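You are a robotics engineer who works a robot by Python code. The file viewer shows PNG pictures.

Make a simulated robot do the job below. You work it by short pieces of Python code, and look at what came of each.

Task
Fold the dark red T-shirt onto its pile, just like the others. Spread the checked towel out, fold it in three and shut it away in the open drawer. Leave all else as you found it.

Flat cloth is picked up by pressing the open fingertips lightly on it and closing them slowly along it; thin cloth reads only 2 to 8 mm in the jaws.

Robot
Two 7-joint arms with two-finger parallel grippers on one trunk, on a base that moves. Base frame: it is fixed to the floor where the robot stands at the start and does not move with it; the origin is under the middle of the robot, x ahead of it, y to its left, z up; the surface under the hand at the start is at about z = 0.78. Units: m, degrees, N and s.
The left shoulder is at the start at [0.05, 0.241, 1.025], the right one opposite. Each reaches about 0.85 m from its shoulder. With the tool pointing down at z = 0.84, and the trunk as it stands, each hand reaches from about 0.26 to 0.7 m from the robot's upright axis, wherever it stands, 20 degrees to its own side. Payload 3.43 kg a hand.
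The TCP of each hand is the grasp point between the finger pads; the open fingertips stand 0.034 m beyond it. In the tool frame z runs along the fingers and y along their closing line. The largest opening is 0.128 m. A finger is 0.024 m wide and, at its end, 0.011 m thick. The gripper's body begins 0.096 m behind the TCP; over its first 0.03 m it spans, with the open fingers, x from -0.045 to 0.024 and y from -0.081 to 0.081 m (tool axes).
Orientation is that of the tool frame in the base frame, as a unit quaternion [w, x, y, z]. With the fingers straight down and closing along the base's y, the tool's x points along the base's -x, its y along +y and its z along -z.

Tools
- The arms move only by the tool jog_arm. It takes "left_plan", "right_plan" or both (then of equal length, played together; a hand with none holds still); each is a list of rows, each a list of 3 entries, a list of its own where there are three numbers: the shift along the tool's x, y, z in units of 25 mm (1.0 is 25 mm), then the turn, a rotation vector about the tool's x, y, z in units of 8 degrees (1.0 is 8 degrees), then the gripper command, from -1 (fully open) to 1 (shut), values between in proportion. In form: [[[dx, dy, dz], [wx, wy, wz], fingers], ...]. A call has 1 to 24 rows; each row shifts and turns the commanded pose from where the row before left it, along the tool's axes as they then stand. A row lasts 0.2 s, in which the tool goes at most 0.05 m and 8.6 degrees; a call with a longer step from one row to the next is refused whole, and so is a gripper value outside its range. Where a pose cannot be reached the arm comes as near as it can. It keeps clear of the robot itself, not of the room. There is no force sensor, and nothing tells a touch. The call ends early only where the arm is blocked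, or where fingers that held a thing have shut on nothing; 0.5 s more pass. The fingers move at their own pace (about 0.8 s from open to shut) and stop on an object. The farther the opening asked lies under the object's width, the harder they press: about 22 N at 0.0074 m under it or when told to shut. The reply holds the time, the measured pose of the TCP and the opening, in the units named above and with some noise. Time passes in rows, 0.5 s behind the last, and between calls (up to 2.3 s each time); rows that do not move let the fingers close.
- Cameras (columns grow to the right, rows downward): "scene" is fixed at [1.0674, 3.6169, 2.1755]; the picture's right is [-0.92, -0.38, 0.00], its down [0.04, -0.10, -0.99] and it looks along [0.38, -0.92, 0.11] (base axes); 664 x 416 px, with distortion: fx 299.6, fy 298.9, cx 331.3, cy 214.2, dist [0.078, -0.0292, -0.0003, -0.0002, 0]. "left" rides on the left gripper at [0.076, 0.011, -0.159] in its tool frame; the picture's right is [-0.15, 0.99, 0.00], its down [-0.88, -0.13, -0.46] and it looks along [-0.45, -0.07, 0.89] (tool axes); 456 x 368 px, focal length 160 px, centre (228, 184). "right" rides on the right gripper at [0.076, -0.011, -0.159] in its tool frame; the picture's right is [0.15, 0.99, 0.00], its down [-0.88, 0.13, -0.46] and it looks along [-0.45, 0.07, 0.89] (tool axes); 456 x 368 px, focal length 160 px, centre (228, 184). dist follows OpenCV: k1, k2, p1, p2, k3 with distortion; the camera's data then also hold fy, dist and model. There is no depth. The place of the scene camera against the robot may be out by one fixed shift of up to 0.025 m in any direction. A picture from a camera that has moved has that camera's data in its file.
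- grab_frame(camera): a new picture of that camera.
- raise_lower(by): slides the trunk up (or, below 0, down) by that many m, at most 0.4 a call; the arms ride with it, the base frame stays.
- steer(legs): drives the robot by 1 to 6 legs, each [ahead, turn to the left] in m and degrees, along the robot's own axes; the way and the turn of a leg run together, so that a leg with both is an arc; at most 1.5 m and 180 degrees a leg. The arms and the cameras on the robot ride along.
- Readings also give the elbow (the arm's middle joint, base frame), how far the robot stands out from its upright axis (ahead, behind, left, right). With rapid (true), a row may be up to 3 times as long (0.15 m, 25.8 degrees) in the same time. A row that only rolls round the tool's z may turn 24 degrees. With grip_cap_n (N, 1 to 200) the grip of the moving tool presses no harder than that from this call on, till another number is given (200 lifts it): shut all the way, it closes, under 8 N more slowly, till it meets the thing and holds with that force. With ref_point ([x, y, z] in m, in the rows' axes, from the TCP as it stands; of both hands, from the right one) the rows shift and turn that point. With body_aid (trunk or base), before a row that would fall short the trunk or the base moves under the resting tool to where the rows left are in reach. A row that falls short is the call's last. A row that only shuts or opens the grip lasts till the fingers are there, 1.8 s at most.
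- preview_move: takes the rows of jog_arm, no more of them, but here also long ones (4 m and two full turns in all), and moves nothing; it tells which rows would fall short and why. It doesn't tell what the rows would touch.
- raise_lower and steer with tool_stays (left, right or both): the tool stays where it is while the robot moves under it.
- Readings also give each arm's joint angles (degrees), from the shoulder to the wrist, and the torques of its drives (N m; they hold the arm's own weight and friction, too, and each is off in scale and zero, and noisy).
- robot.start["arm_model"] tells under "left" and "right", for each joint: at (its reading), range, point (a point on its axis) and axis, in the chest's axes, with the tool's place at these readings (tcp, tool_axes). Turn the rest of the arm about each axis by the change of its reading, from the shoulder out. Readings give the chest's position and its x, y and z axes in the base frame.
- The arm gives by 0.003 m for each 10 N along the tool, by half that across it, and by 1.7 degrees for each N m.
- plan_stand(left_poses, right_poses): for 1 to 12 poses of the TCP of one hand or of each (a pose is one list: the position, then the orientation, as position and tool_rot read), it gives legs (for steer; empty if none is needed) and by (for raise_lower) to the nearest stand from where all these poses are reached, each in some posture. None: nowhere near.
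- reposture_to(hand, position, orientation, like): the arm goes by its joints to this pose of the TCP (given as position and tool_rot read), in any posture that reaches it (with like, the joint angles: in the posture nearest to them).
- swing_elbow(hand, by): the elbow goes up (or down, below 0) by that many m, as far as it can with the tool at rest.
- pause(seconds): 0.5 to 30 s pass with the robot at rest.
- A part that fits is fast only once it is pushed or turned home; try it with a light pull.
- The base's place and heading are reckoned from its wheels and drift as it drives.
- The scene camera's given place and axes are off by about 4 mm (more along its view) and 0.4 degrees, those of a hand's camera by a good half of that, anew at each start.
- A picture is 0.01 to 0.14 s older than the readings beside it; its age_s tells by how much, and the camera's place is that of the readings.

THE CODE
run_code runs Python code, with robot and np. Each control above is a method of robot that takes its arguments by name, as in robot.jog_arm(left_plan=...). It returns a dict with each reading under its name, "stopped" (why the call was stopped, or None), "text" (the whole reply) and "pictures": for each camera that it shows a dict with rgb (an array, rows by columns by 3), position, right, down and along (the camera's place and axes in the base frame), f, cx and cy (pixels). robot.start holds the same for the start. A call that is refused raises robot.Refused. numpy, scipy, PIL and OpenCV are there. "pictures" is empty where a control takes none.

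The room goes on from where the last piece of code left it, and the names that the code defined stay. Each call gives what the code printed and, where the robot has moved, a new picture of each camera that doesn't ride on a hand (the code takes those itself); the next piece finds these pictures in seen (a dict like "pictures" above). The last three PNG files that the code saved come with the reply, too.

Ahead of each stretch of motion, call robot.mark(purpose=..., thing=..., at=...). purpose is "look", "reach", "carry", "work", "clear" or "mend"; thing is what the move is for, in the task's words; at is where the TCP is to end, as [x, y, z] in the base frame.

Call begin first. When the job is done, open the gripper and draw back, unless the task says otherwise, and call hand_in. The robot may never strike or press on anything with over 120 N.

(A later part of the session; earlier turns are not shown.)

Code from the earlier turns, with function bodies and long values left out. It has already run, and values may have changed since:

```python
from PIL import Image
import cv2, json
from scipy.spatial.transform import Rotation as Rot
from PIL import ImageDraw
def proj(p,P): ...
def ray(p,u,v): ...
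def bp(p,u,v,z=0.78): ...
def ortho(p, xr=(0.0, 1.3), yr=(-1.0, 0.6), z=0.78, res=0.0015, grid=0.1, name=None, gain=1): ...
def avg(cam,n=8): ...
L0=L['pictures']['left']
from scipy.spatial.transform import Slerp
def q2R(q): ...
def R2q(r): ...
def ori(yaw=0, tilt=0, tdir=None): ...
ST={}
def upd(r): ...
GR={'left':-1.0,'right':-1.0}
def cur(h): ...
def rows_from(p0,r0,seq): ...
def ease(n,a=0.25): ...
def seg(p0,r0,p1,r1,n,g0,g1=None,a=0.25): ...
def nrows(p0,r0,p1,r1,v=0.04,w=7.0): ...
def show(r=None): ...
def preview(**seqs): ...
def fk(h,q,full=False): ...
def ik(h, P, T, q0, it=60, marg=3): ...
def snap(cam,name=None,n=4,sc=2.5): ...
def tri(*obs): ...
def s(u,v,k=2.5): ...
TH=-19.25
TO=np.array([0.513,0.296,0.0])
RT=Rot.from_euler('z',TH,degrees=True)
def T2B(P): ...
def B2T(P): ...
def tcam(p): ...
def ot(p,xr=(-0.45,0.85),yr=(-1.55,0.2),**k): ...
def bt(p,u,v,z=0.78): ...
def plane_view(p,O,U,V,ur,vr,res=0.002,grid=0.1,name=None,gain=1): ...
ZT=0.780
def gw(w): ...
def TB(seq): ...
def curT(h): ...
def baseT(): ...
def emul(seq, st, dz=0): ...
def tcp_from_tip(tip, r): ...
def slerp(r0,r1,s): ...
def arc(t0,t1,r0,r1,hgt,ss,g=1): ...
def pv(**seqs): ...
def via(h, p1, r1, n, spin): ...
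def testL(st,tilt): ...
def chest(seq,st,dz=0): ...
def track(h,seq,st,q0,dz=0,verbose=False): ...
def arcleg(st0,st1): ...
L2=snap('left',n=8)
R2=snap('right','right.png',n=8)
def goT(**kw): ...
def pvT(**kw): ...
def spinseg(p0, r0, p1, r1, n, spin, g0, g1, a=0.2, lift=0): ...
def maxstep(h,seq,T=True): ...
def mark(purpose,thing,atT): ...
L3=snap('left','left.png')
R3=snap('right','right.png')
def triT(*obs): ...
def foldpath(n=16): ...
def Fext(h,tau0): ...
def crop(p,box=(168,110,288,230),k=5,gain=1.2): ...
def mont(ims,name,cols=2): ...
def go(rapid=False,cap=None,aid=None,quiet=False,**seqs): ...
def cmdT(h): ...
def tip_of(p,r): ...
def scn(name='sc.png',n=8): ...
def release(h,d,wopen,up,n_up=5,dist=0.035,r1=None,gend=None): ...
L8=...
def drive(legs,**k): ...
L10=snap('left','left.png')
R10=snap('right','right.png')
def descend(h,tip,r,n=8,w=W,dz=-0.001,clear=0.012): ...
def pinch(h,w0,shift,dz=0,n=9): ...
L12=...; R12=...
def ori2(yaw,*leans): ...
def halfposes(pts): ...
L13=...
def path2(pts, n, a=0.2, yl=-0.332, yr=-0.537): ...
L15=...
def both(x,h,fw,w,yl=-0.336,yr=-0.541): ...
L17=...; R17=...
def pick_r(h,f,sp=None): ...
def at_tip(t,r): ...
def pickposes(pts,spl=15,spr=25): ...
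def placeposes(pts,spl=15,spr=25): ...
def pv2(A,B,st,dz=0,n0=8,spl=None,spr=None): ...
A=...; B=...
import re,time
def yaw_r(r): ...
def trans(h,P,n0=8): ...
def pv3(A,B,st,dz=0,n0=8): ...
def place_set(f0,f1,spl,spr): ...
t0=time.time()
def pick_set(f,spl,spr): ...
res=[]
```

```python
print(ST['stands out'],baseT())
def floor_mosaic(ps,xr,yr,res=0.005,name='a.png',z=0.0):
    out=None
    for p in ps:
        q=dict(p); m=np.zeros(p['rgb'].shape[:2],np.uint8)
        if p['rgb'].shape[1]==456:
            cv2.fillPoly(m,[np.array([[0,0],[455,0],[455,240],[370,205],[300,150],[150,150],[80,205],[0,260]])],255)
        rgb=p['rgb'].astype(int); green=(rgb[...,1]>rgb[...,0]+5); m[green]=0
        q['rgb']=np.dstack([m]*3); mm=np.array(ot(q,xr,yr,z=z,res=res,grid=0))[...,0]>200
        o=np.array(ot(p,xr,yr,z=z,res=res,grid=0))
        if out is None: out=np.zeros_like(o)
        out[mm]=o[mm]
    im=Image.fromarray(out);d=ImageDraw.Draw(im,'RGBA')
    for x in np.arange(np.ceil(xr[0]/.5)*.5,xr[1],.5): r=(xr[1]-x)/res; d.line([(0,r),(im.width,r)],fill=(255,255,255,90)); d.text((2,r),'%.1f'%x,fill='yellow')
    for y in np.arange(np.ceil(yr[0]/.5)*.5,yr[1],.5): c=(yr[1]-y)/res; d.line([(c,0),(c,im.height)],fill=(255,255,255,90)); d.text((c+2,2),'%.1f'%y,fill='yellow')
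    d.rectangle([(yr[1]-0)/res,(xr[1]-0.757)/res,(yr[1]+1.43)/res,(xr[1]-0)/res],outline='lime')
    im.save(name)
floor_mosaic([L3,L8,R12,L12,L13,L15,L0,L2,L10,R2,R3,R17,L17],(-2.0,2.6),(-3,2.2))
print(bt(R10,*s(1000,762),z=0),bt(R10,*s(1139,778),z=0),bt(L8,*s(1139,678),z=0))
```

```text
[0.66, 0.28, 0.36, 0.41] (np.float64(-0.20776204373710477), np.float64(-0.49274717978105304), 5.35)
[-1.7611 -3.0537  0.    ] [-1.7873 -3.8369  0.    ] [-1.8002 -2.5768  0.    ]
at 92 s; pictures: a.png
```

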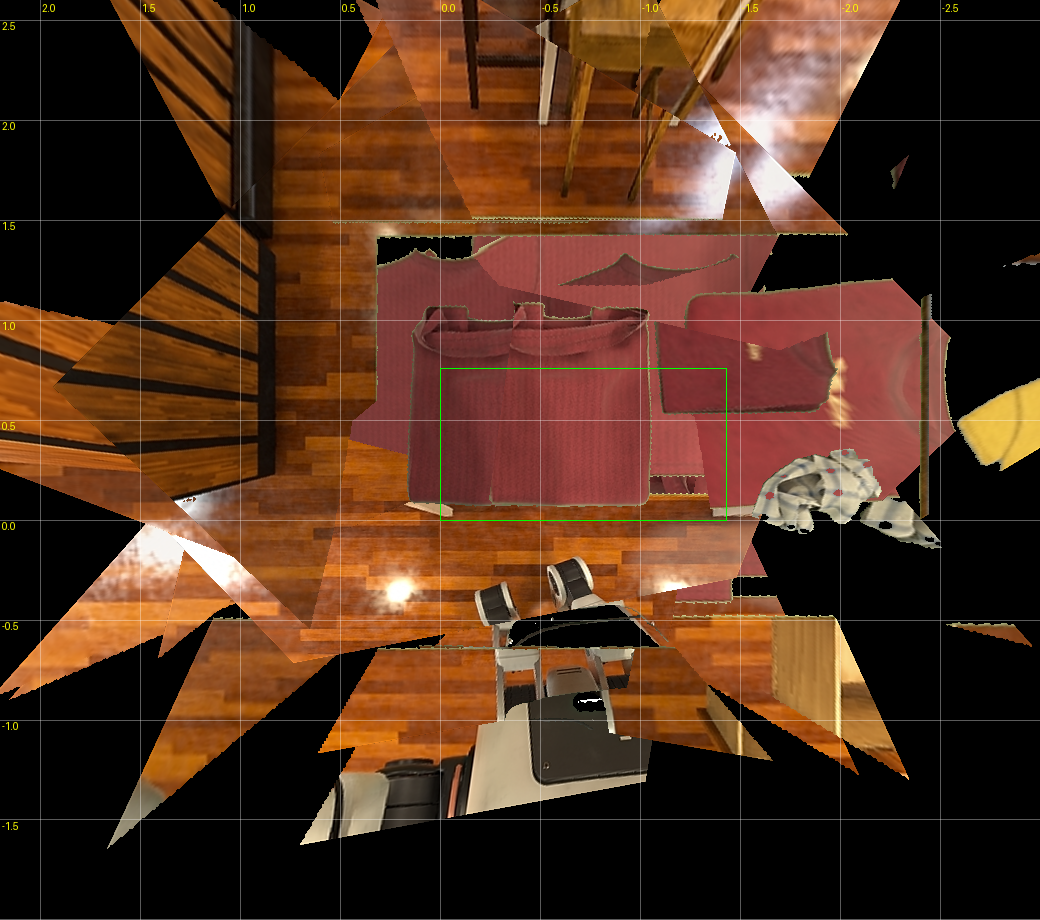

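```python
def simlegs(st,legs):
    x,y,a=st;out=[]
    for L,t in legs:
        c=L if abs(t)<1e-6 else L*np.sin(np.radians(t/2))/np.radians(t/2)
        x+=c*np.cos(np.radians(a+t/2));y+=c*np.sin(np.radians(a+t/2));a+=t;out.append(np.round([x,y,a],3))
    return out
legs=[[-0.22,0],[0,99],[0.60,0],[0.392,-104.35]];print(simlegs(baseT(),legs))
mark('reach','dark red T-shirt (from the far side of the table, where its pile is in reach)',[0.49,-0.44,0.85])
drive(legs)
L18=snap('left','left.png');R18=snap('right','right.png')
mont([ot(L18,(-0.3,1.0),(-0.3,0.6),res=0.0015),ot(R18,(-0.3,1.0),(-0.5,0.4),res=0.0015)],'b.png',2)
```

```text
[array([-0.427, -0.513,  5.35 ]), array([ -0.427,  -0.513, 104.35 ]), array([ -0.576,   0.068, 104.35 ]), array([-0.367,  0.337,  0.   ])]
stopped None base [-0.378  0.322  1.25 ] out [0.66, 0.28, 0.35, 0.41]
at 105 s; pictures: scene, left.png, right.png, b.png
```

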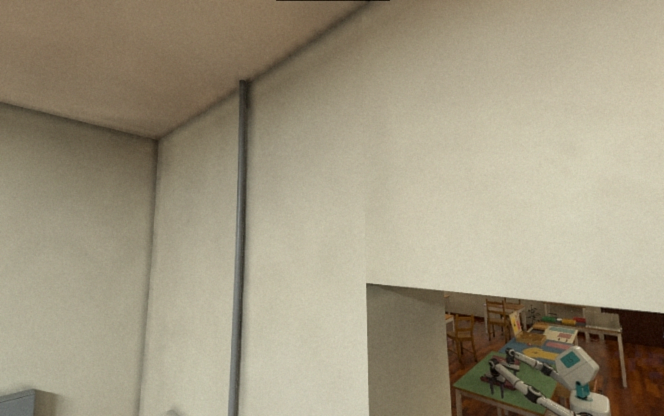

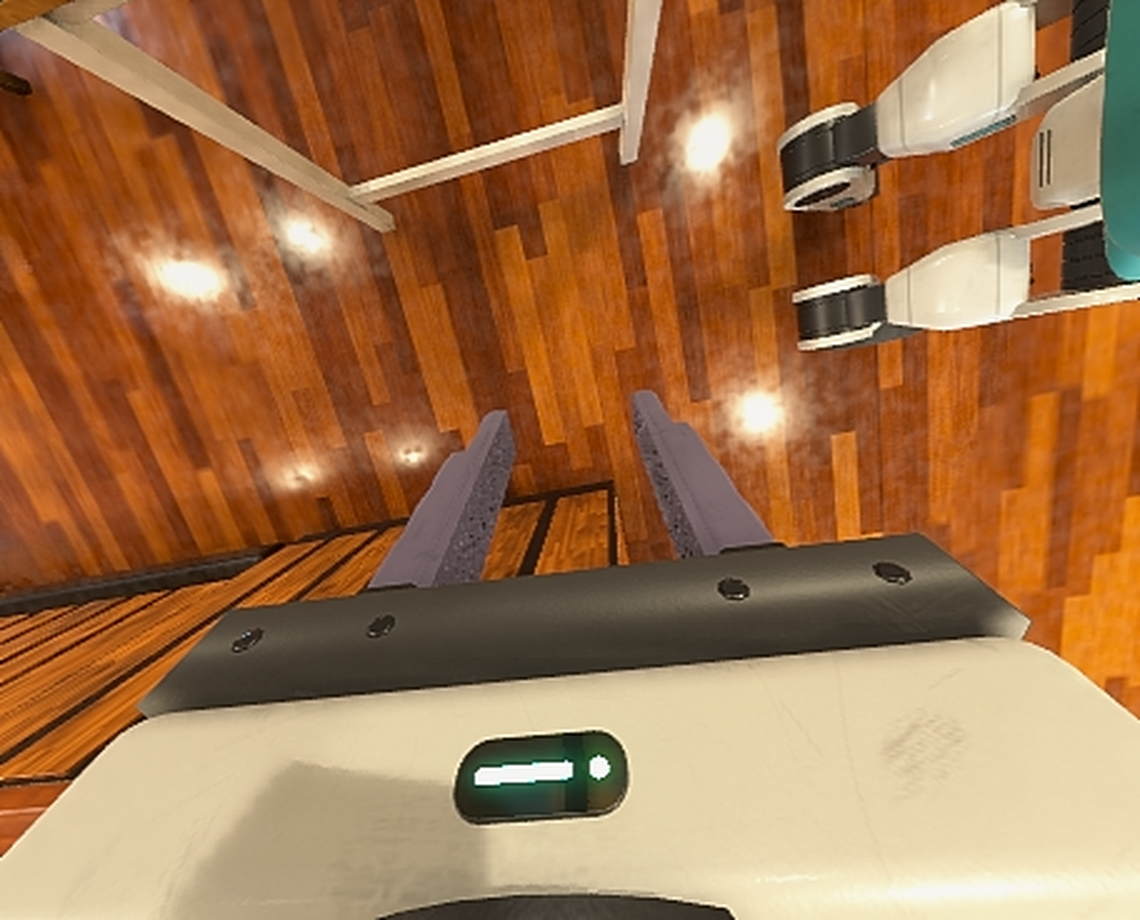

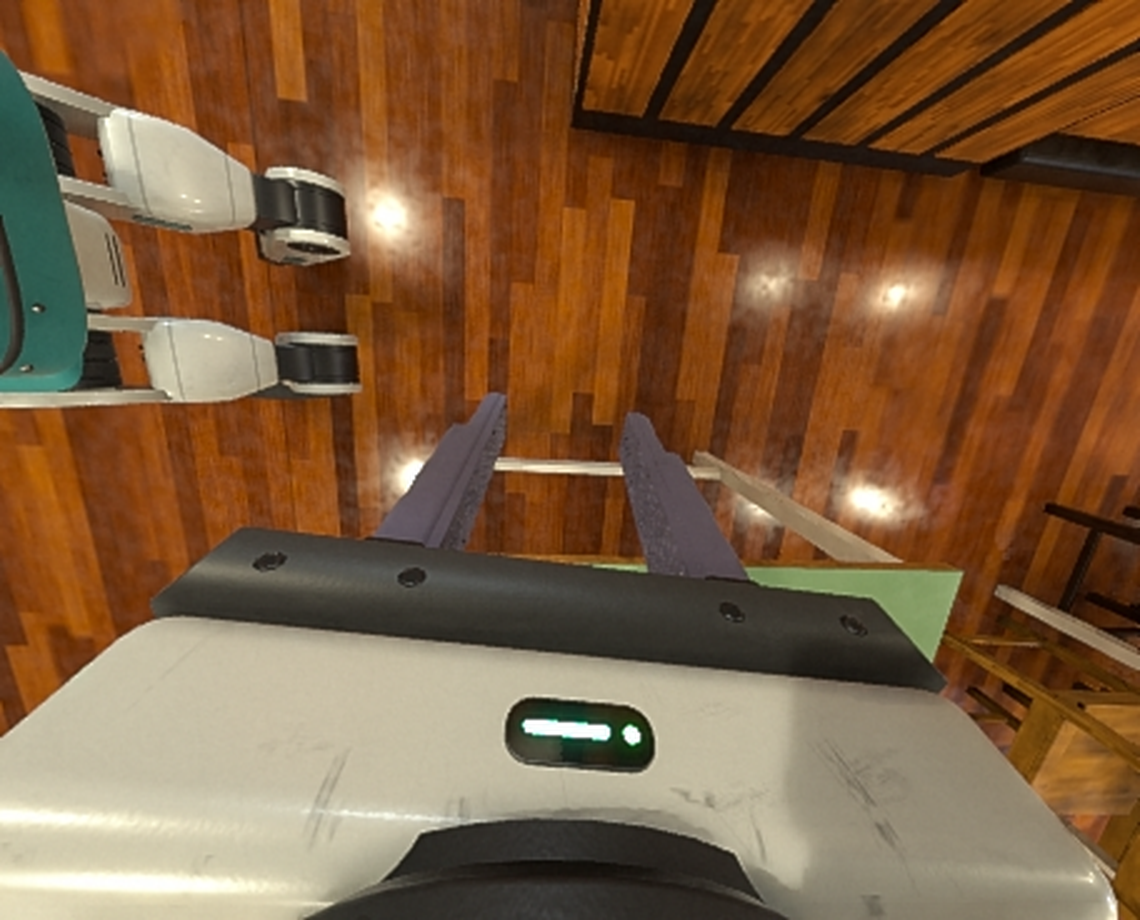

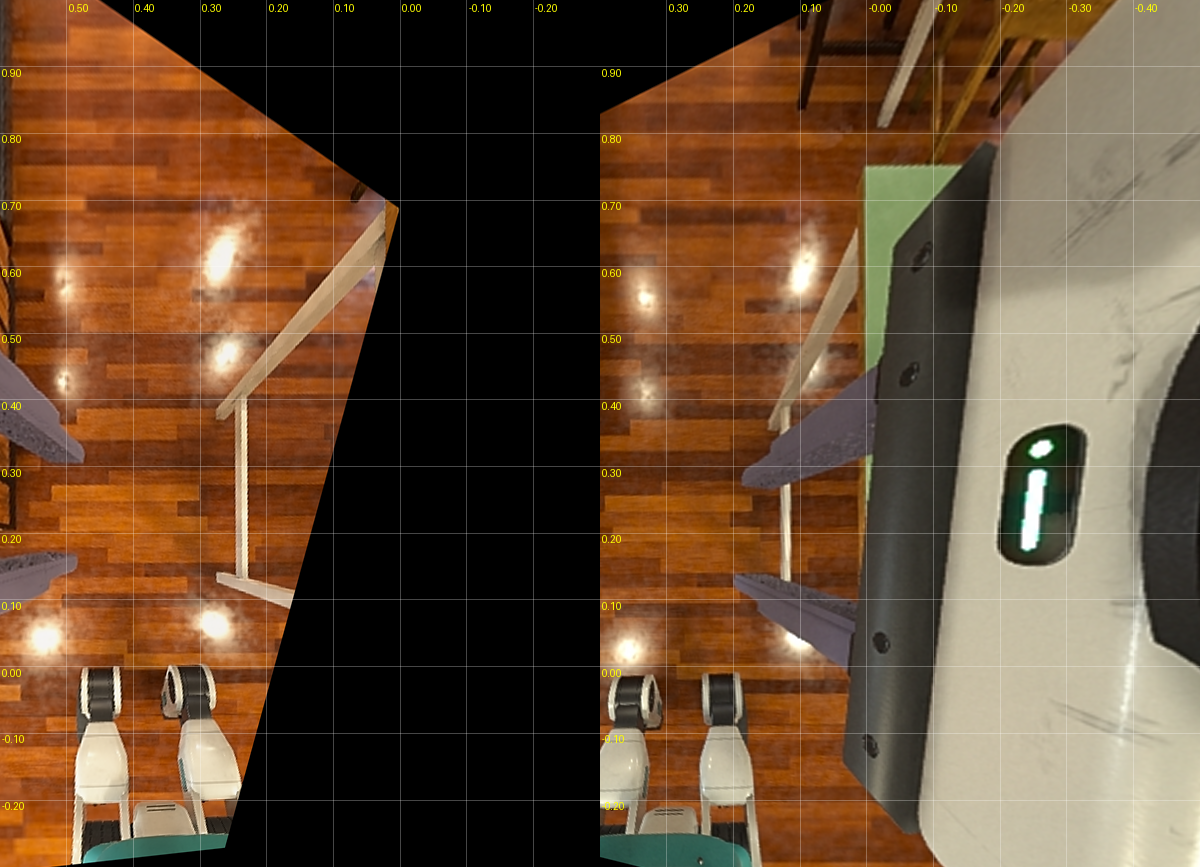

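```python
legs=[[1.10,-1.25],[0.534,-90],[0.90,0]];print(simlegs(baseT(),legs))
drive(legs)
L19=snap('left','left.png');R19=snap('right','right.png')
floor_mosaic([L19,R19],(0.2,2.4),(-3.2,-0.2),res=0.003)
```

```text
[array([0.721, 0.334, 0.   ]), array([  1.061,  -0.006, -90.   ]), array([  1.061,  -0.906, -90.   ])]
stopped None base [  1.097  -0.933 -87.85 ] out [0.66, 0.28, 0.35, 0.41]
at 118 s; pictures: scene, left.png, right.png, a.png
```

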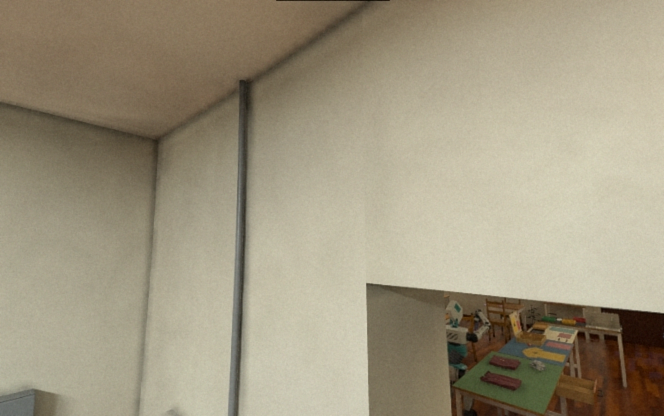

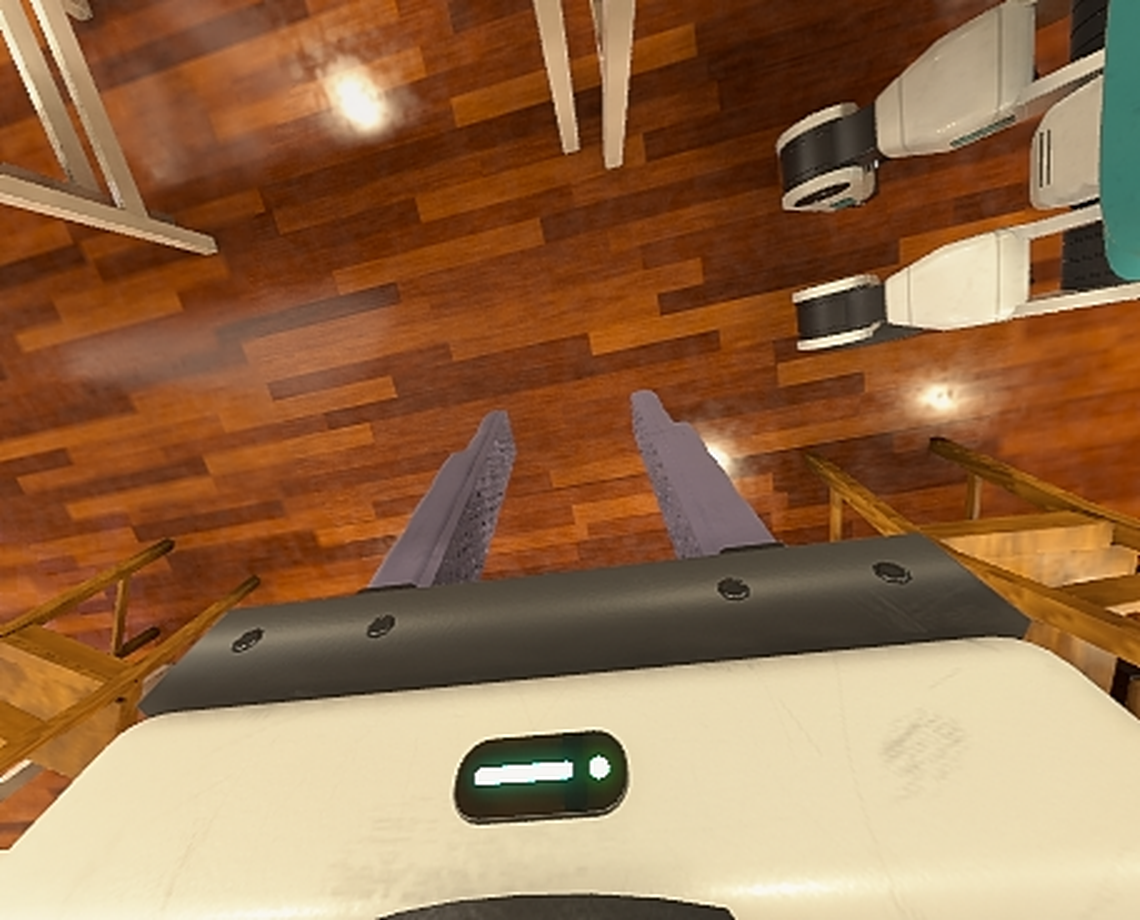

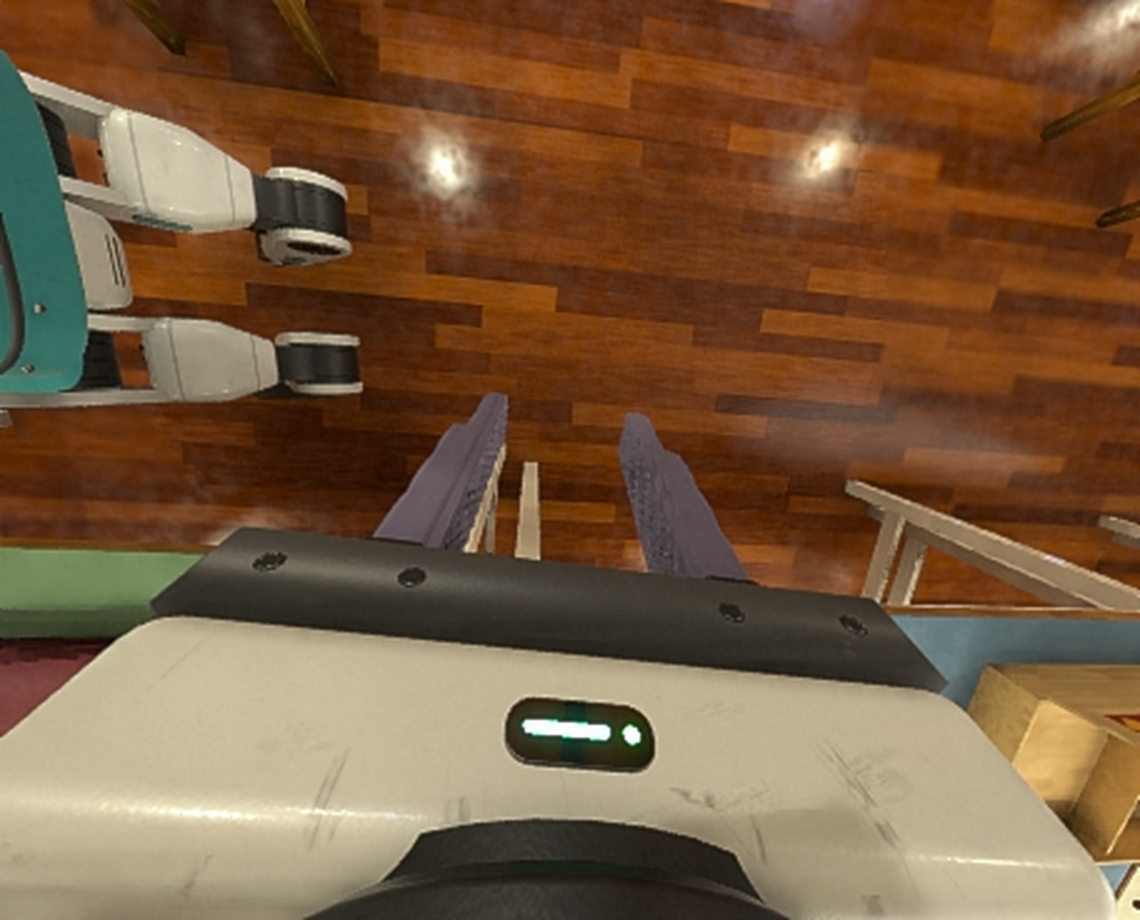

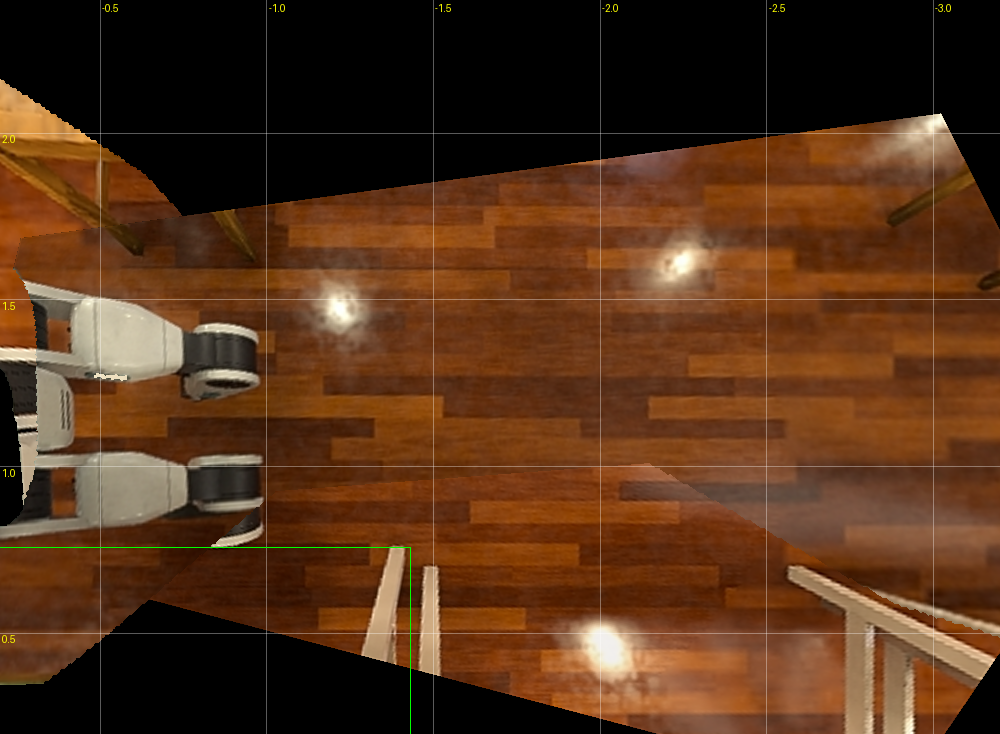

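```python
drive([[0,-180]])
L20=snap('left','left.png');R20=snap('right','right.png')
ot(L20,(0.1,1.0),(-1.3,0.1),res=0.0012,name='b.png')
```

```text
stopped None base [ 1.102 -0.933 91.05 ] out [0.66, 0.28, 0.35, 0.41]
at 126 s; pictures: scene, left.png, right.png, b.png
```

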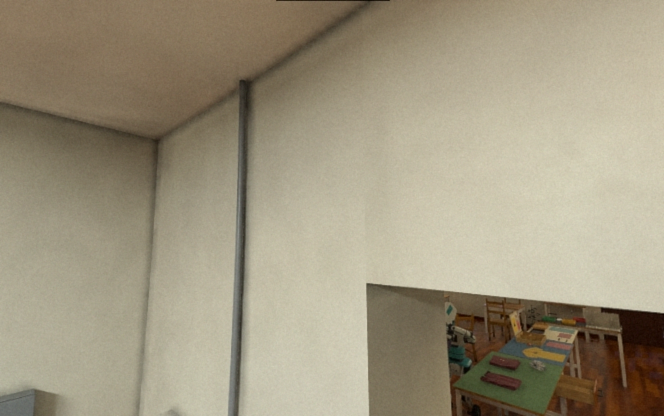

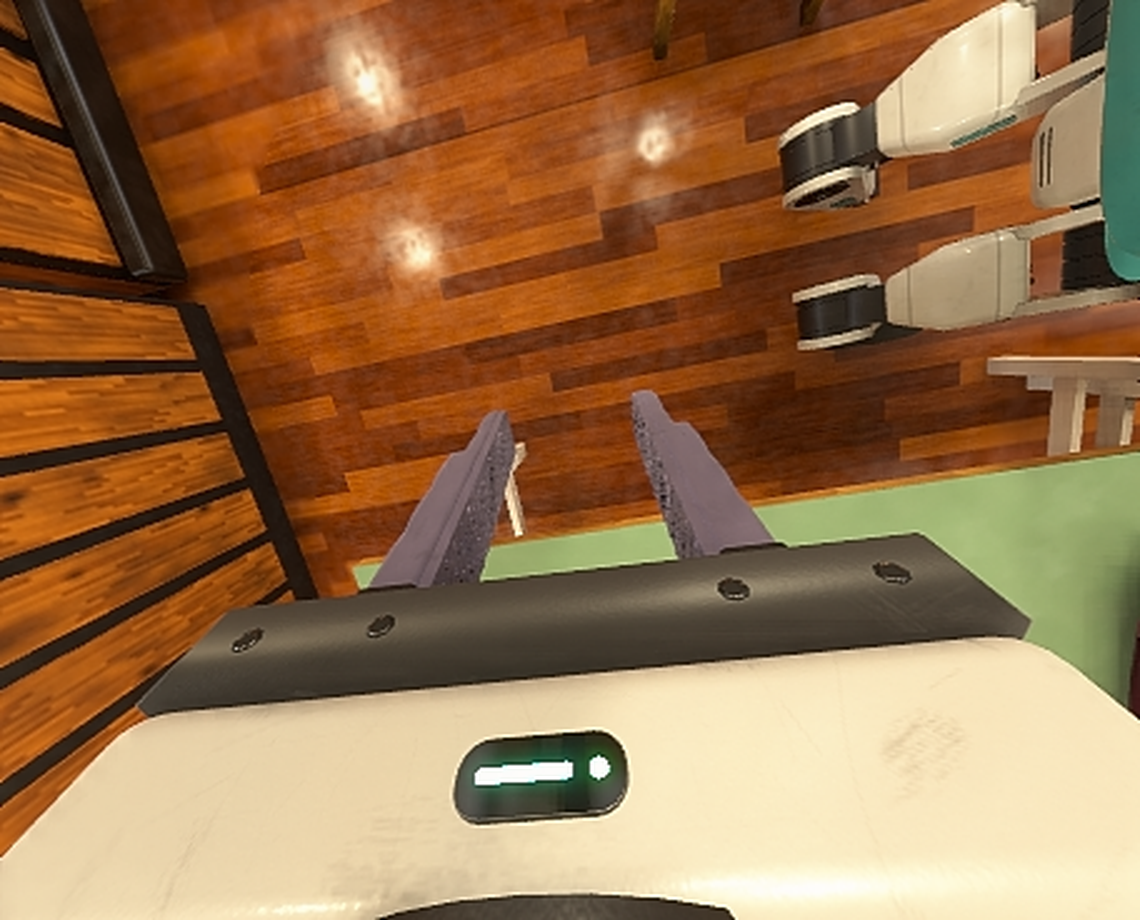

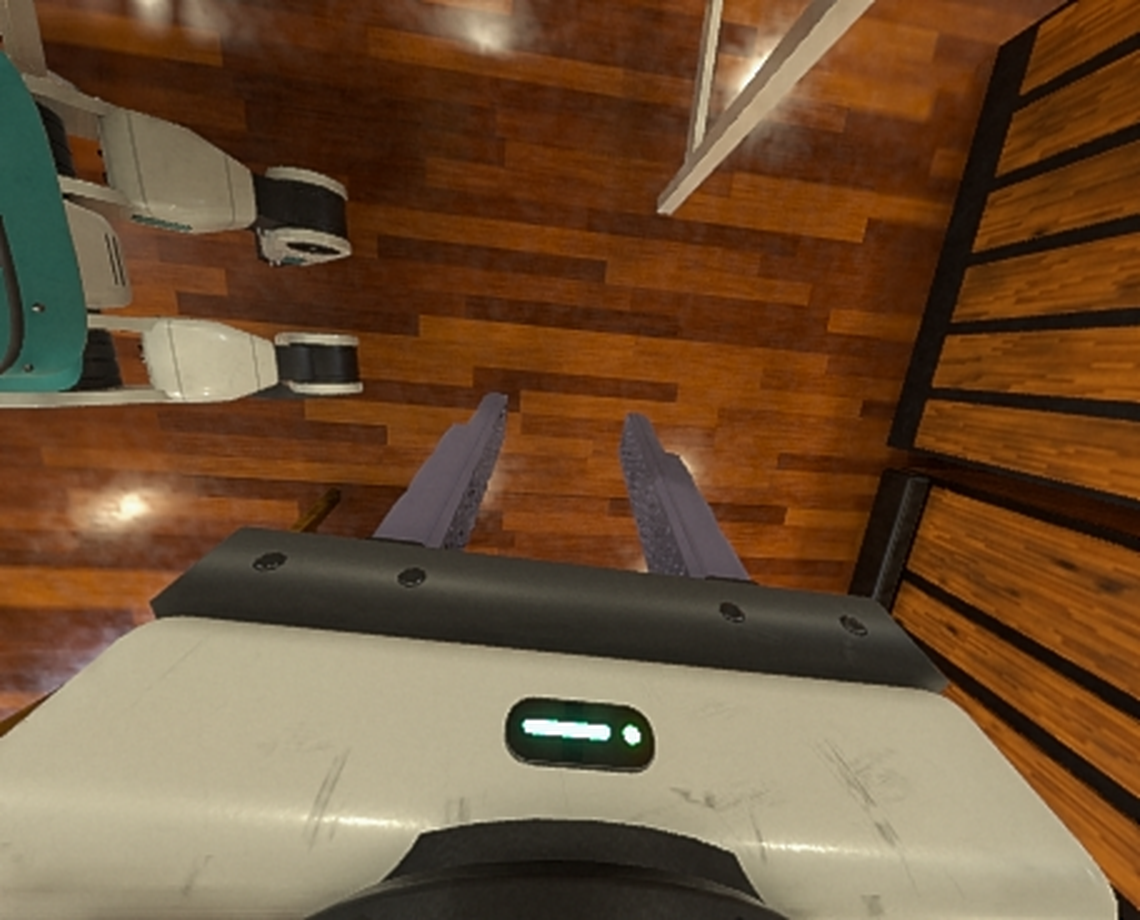

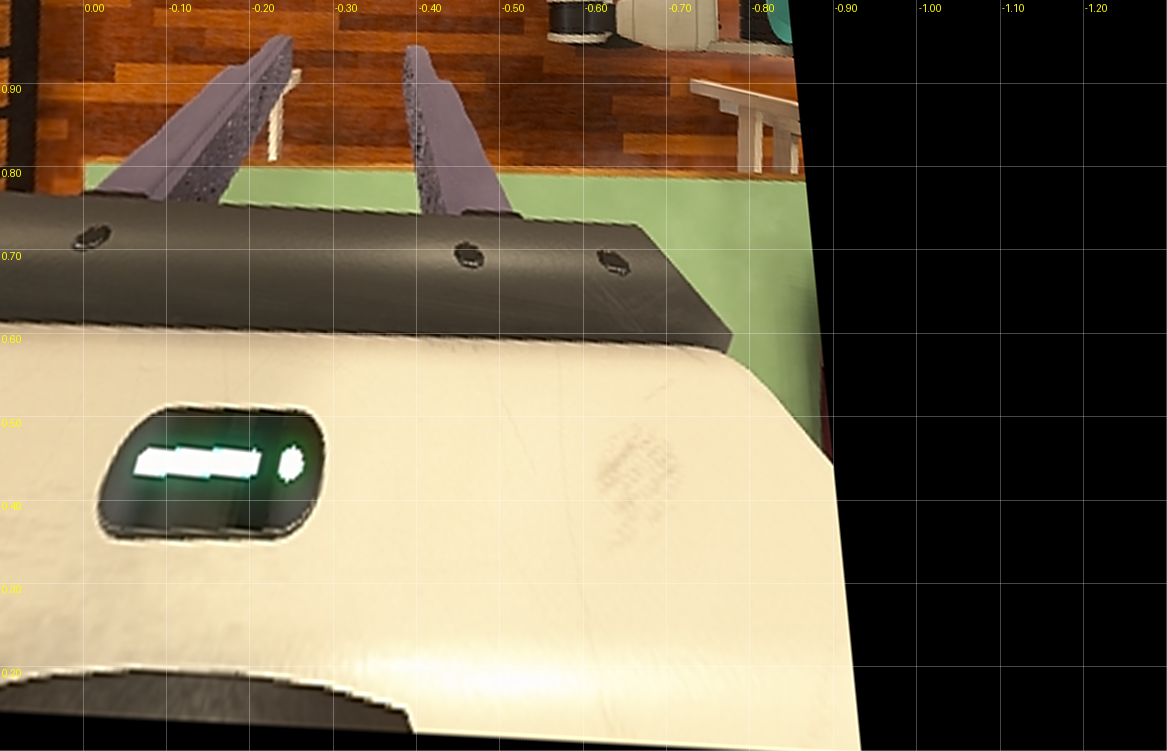

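```python
def refit(seenT,trueT):
    global TH,TO,RT
    A=np.array(trueT,float)[:,:2];B=T2B(np.array(seenT,float))[:,:2]
    a=A-A.mean(0);b=B-B.mean(0); th=np.arctan2((a[:,0]*b[:,1]-a[:,1]*b[:,0]).sum(),(a*b).sum())
    TH=float(np.degrees(th));RT=Rot.from_euler('z',th); TO=np.r_[B.mean(0),0]-RT.apply(np.r_[A.mean(0),0]); print('frame',TH,TO,'base',np.round(baseT(),3))
c=bt(L20,*s(355,567)); e=bt(L20,*s(1139,453)); print(c,e)
refit([c,e],[[0.757,0,0],[0.757,-np.linalg.norm(c-e),0]])
rS=ori(180,5,140)
pL=tcp_from_tip([0.50,-0.44,ZT+0.11],rS)
rR=pick_r('right',45,20); pR=at_tip([0.90,-0.58,0.86],rR)
n=15
ql=seg(*curT('left'),pL,rS,n,gw(0.06),gw(0.07),a=0.2); qr=seg(*curT('right'),pR,rR,n,gw(0.06),gw(0.08),a=0.15)
print(maxstep('left',ql),maxstep('right',qr));print(pvT(left=ql,right=qr))
```

```text
[ 0.8036 -0.0065  0.78  ] [ 0.7806 -0.8662  0.78  ]
frame -20.779154695853677 [0.5617 0.2935 0.    ] base [ 1.08  -0.918 92.579]
(np.float64(0.0344215972833973), np.float64(1.3237752913047436)) (np.float64(0.029499268803404644), np.float64(7.426972834763578))
every row is in reach
at 126 s; pictures: scene
```

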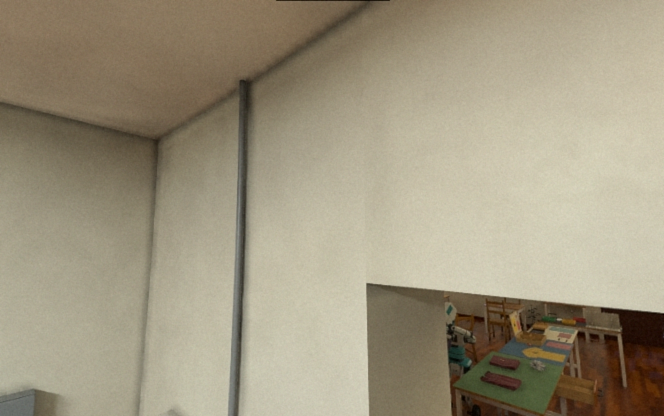

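```python
mark('reach','dark red T-shirt (cuffed hem)',pL)
goT(left=ql,right=qr)
L21=snap('left','left.png');R21=snap('right','right.png')
mont([ot(L21,(0.2,0.85),(-0.75,-0.15),z=0.795,res=0.001,grid=0.05),ot(R21,(0.2,0.85),(-0.75,-0.15),z=0.795,res=0.001,grid=0.05,gain=1.5)],'b.png',2)
```

```text
left err mm [0.4 0.2 0.1] deg 0.3 w 0.0701 q [111.4, 62.6, -97.4, 60.4, -90.8, 101.3, -95.6]
right err mm [-0.3  0.7 -0.6] deg 0.1 w 0.0796 q [96.8, 12.9, -92.2, 128.1, -129.4, 61.0, 139.3]
  T left [ 0.5026 -0.4416  0.9248] tau [11.98, -4.86, 4.86, 0.54, -0.16, 0.01, 0.15] elbow [ 0.5631 -0.742   1.082 ]
  T right [ 0.922  -0.5911  0.882 ] tau [11.29, 0.9, 5.66, -0.95, -0.57, -0.34, -0.05] elbow [ 1.3542 -0.552   1.061 ]
at 130 s; pictures: scene, left.png, right.png, b.png
```

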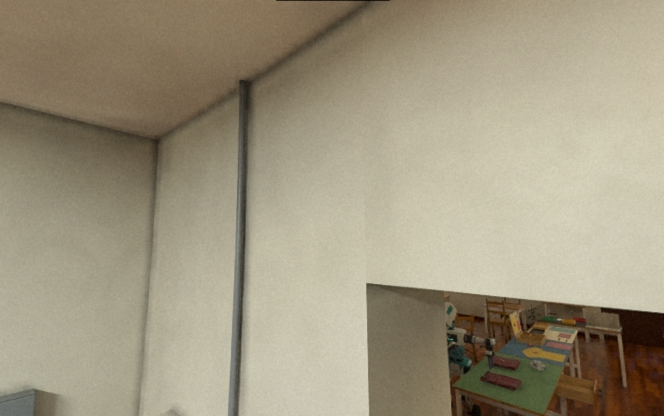

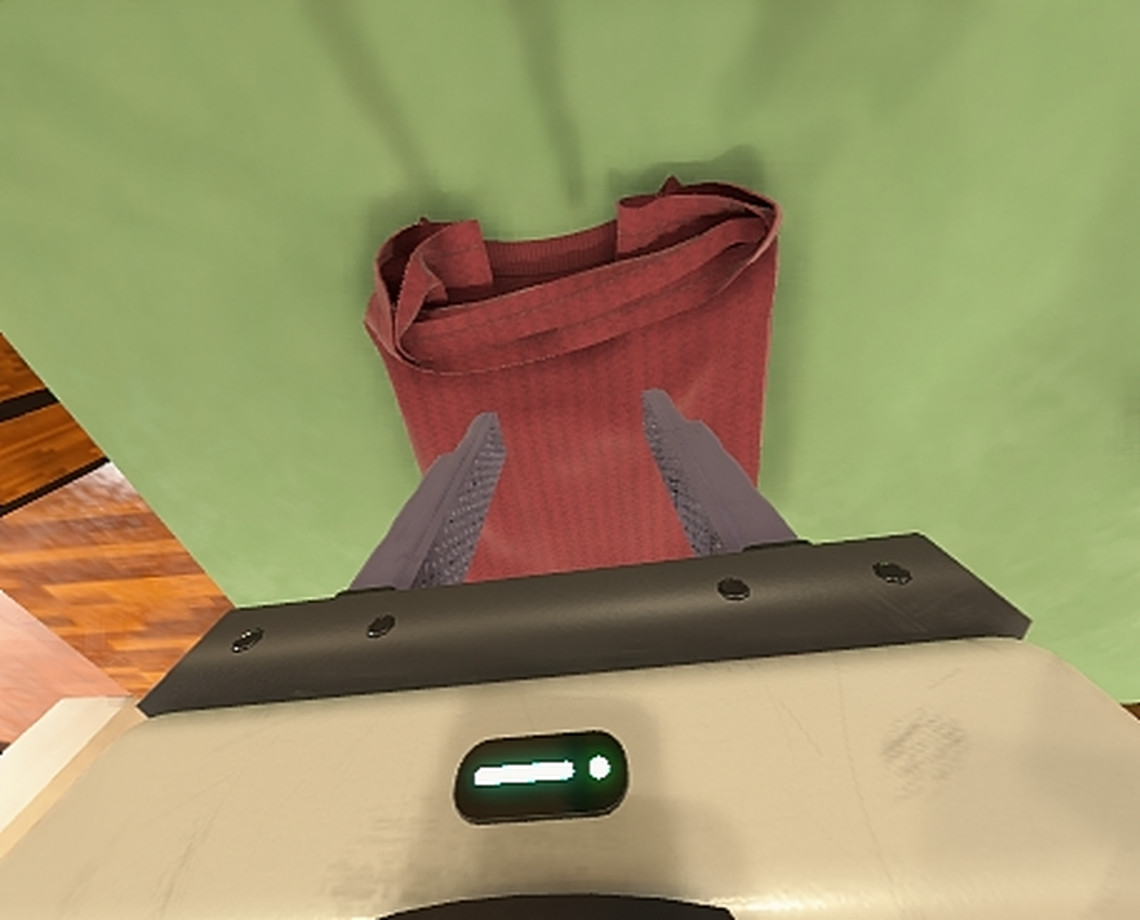

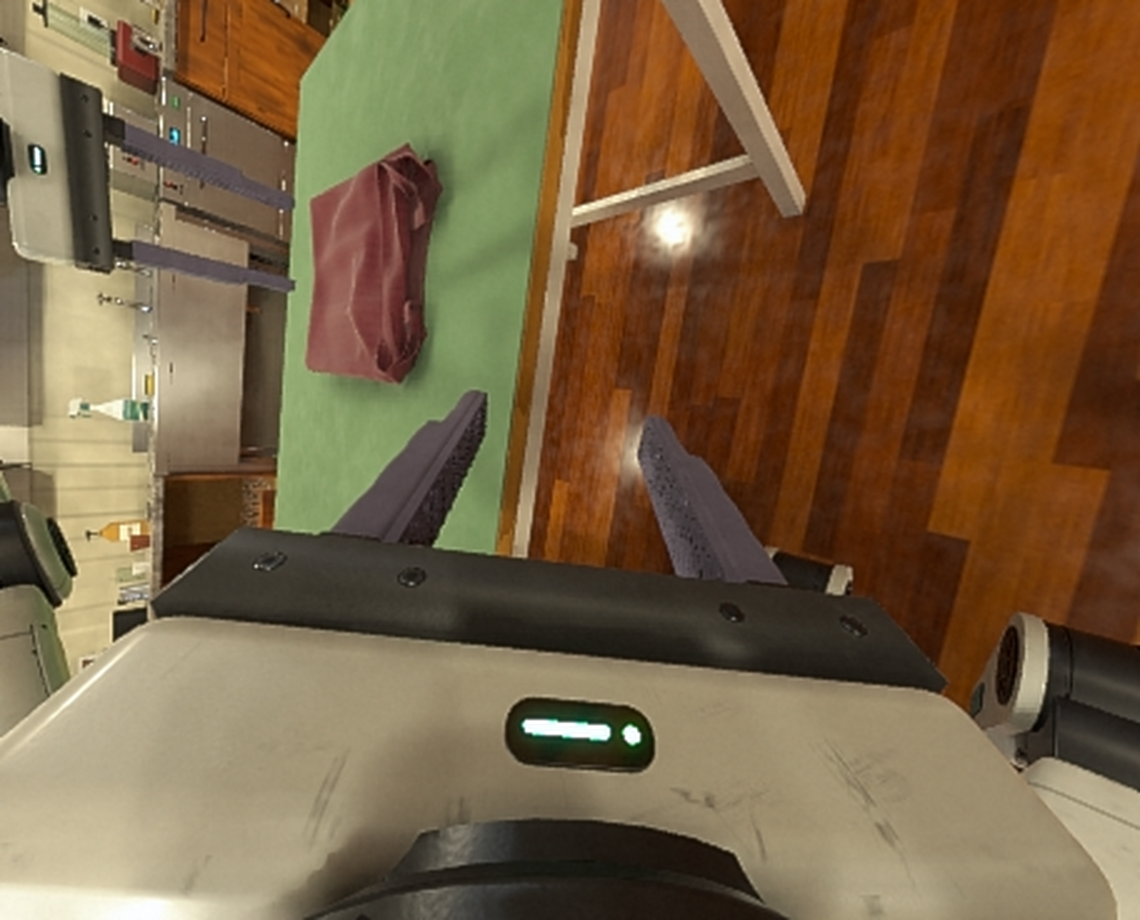

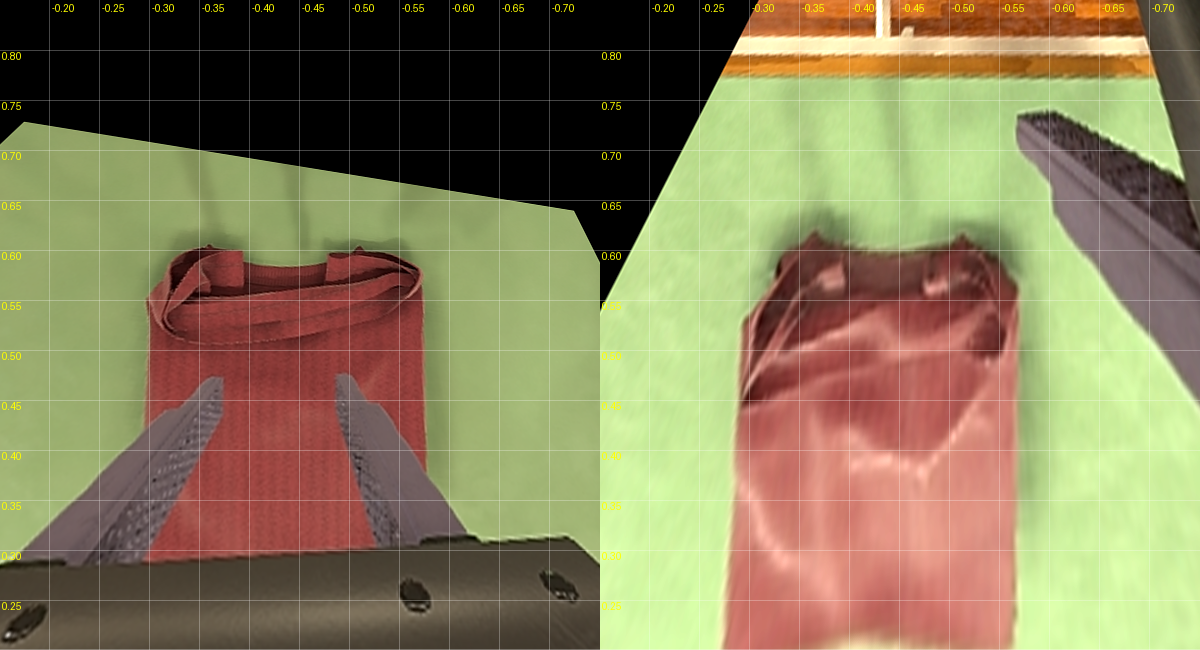

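```python
mont([crop(L21,(135,60,325,170),6,1.3),crop(R21,(110,50,190,160),7,1.8)],'a.png',1)
for a,b in[((424,217),(432,160)),((672,177),(428,337)),((478,220),(421,204)),((619,200),(413,301)),((780,210),(400,381))]:
    print(triT((L21,*a),(R21,*b)))
```

```text
(array([ 0.6092, -0.351 ,  0.8016]), np.float64(8.0))
(array([ 0.6038, -0.512 ,  0.7865]), np.float64(0.8))
(array([ 0.6011, -0.3888,  0.8064]), np.float64(4.8))
(array([ 0.5967, -0.4784,  0.8041]), np.float64(0.2))
(array([ 0.579 , -0.567 ,  0.8029]), np.float64(1.0))
at 130 s; pictures: a.png
```

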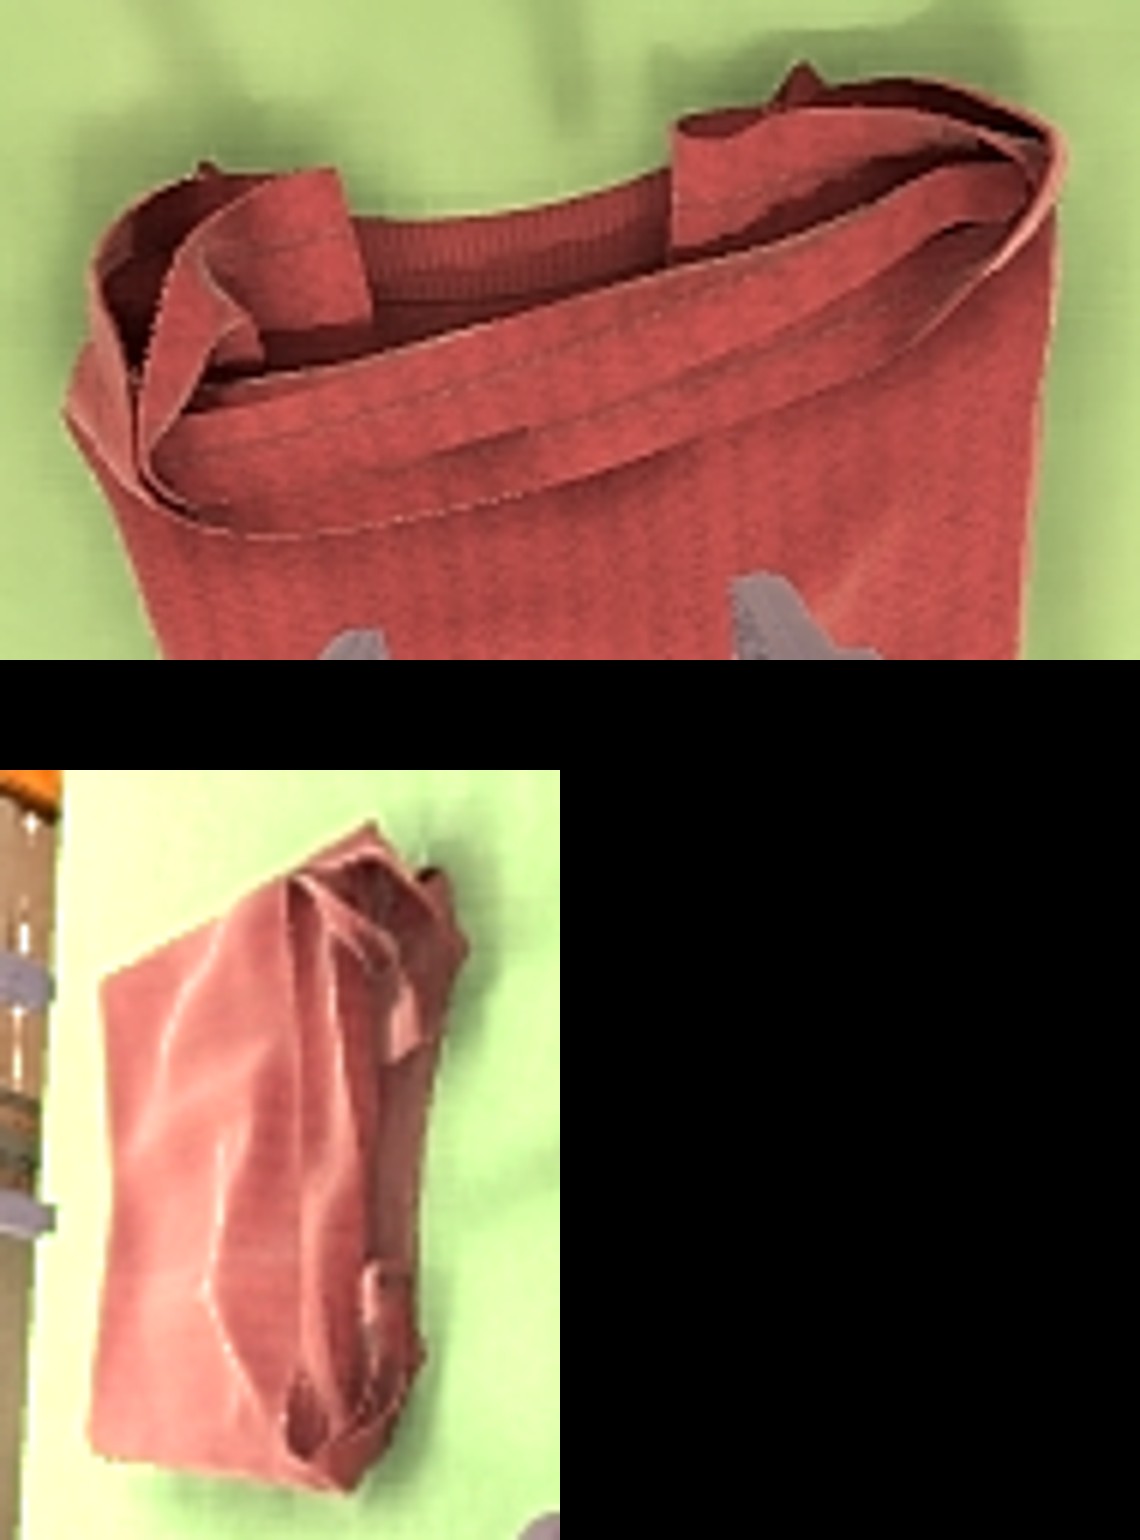

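```python
def poly(h,K,n,a=0.2):
    # K: list of (tip xyz, rotation, opening); smooth path from the commanded pose
    from scipy.interpolate import PchipInterpolator
    p0,r0=cmdT(h); P=np.array([p0]+[k[0] for k in K]); Rr=[r0]+[k[1] for k in K]; G=[GR[h]]+[k[2] for k in K]
    d=[max(np.linalg.norm(P[i+1]-P[i])/0.04,np.degrees((Rr[i].inv()*Rr[i+1]).magnitude())/7,0.05) for i in range(len(K))]
    d=np.r_[0,np.cumsum(d)];d/=d[-1]; f=PchipInterpolator(d,P); sl=Slerp(d,Rot.concatenate(Rr))
    return [(f(s_),sl(min(1,s_)),float(np.interp(s_,d,G))) for s_ in ease(n,a)]
rV=ori(180)
g=gw(0.09)
sq=poly('left',[(tcp_from_tip([0.478,-0.415,ZT+0.05],rV),rV,g),(tcp_from_tip([0.481,-0.415,ZT+0.023],rV),rV,g)],5)
sq+=[(tcp_from_tip([x,-0.415,ZT+h],rV),rV,g) for x,h in[(0.492,0.022),(0.51,0.021),(0.53,0.020),(0.55,0.019),(0.57,0.018),(0.59,0.018),(0.606,0.020),(0.616,0.032),(0.612,0.055),(0.59,0.075),(0.565,0.08)]]
t=pvT(left=sq);print(t)
if 'every' in t:
    mark('work','dark red T-shirt (smooth the hem out)',sq[-4][0]);goT(left=sq)
    L22=snap('left','left.png');R22=snap('right')
    mont([ot(L22,(0.3,0.8),(-0.7,-0.2),z=0.795,res=0.0008,grid=0.05),crop(R22,(105,45,195,165),5,1.8)],'b.png',2)
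```

```text
every row is in reach
left err mm [0.1 0.3 0.6] deg 0.2 w 0.0901 q [105.5, 56.5, -95.9, 59.9, -86.0, 100.3, -89.2]
  T left [ 0.565  -0.4147  0.8946] tau [13.59, -3.3, 4.51, 0.18, -0.22, 0.0, 0.17] elbow [ 0.5808 -0.7096  1.075 ]
at 134 s; pictures: scene, left.png, b.png
```

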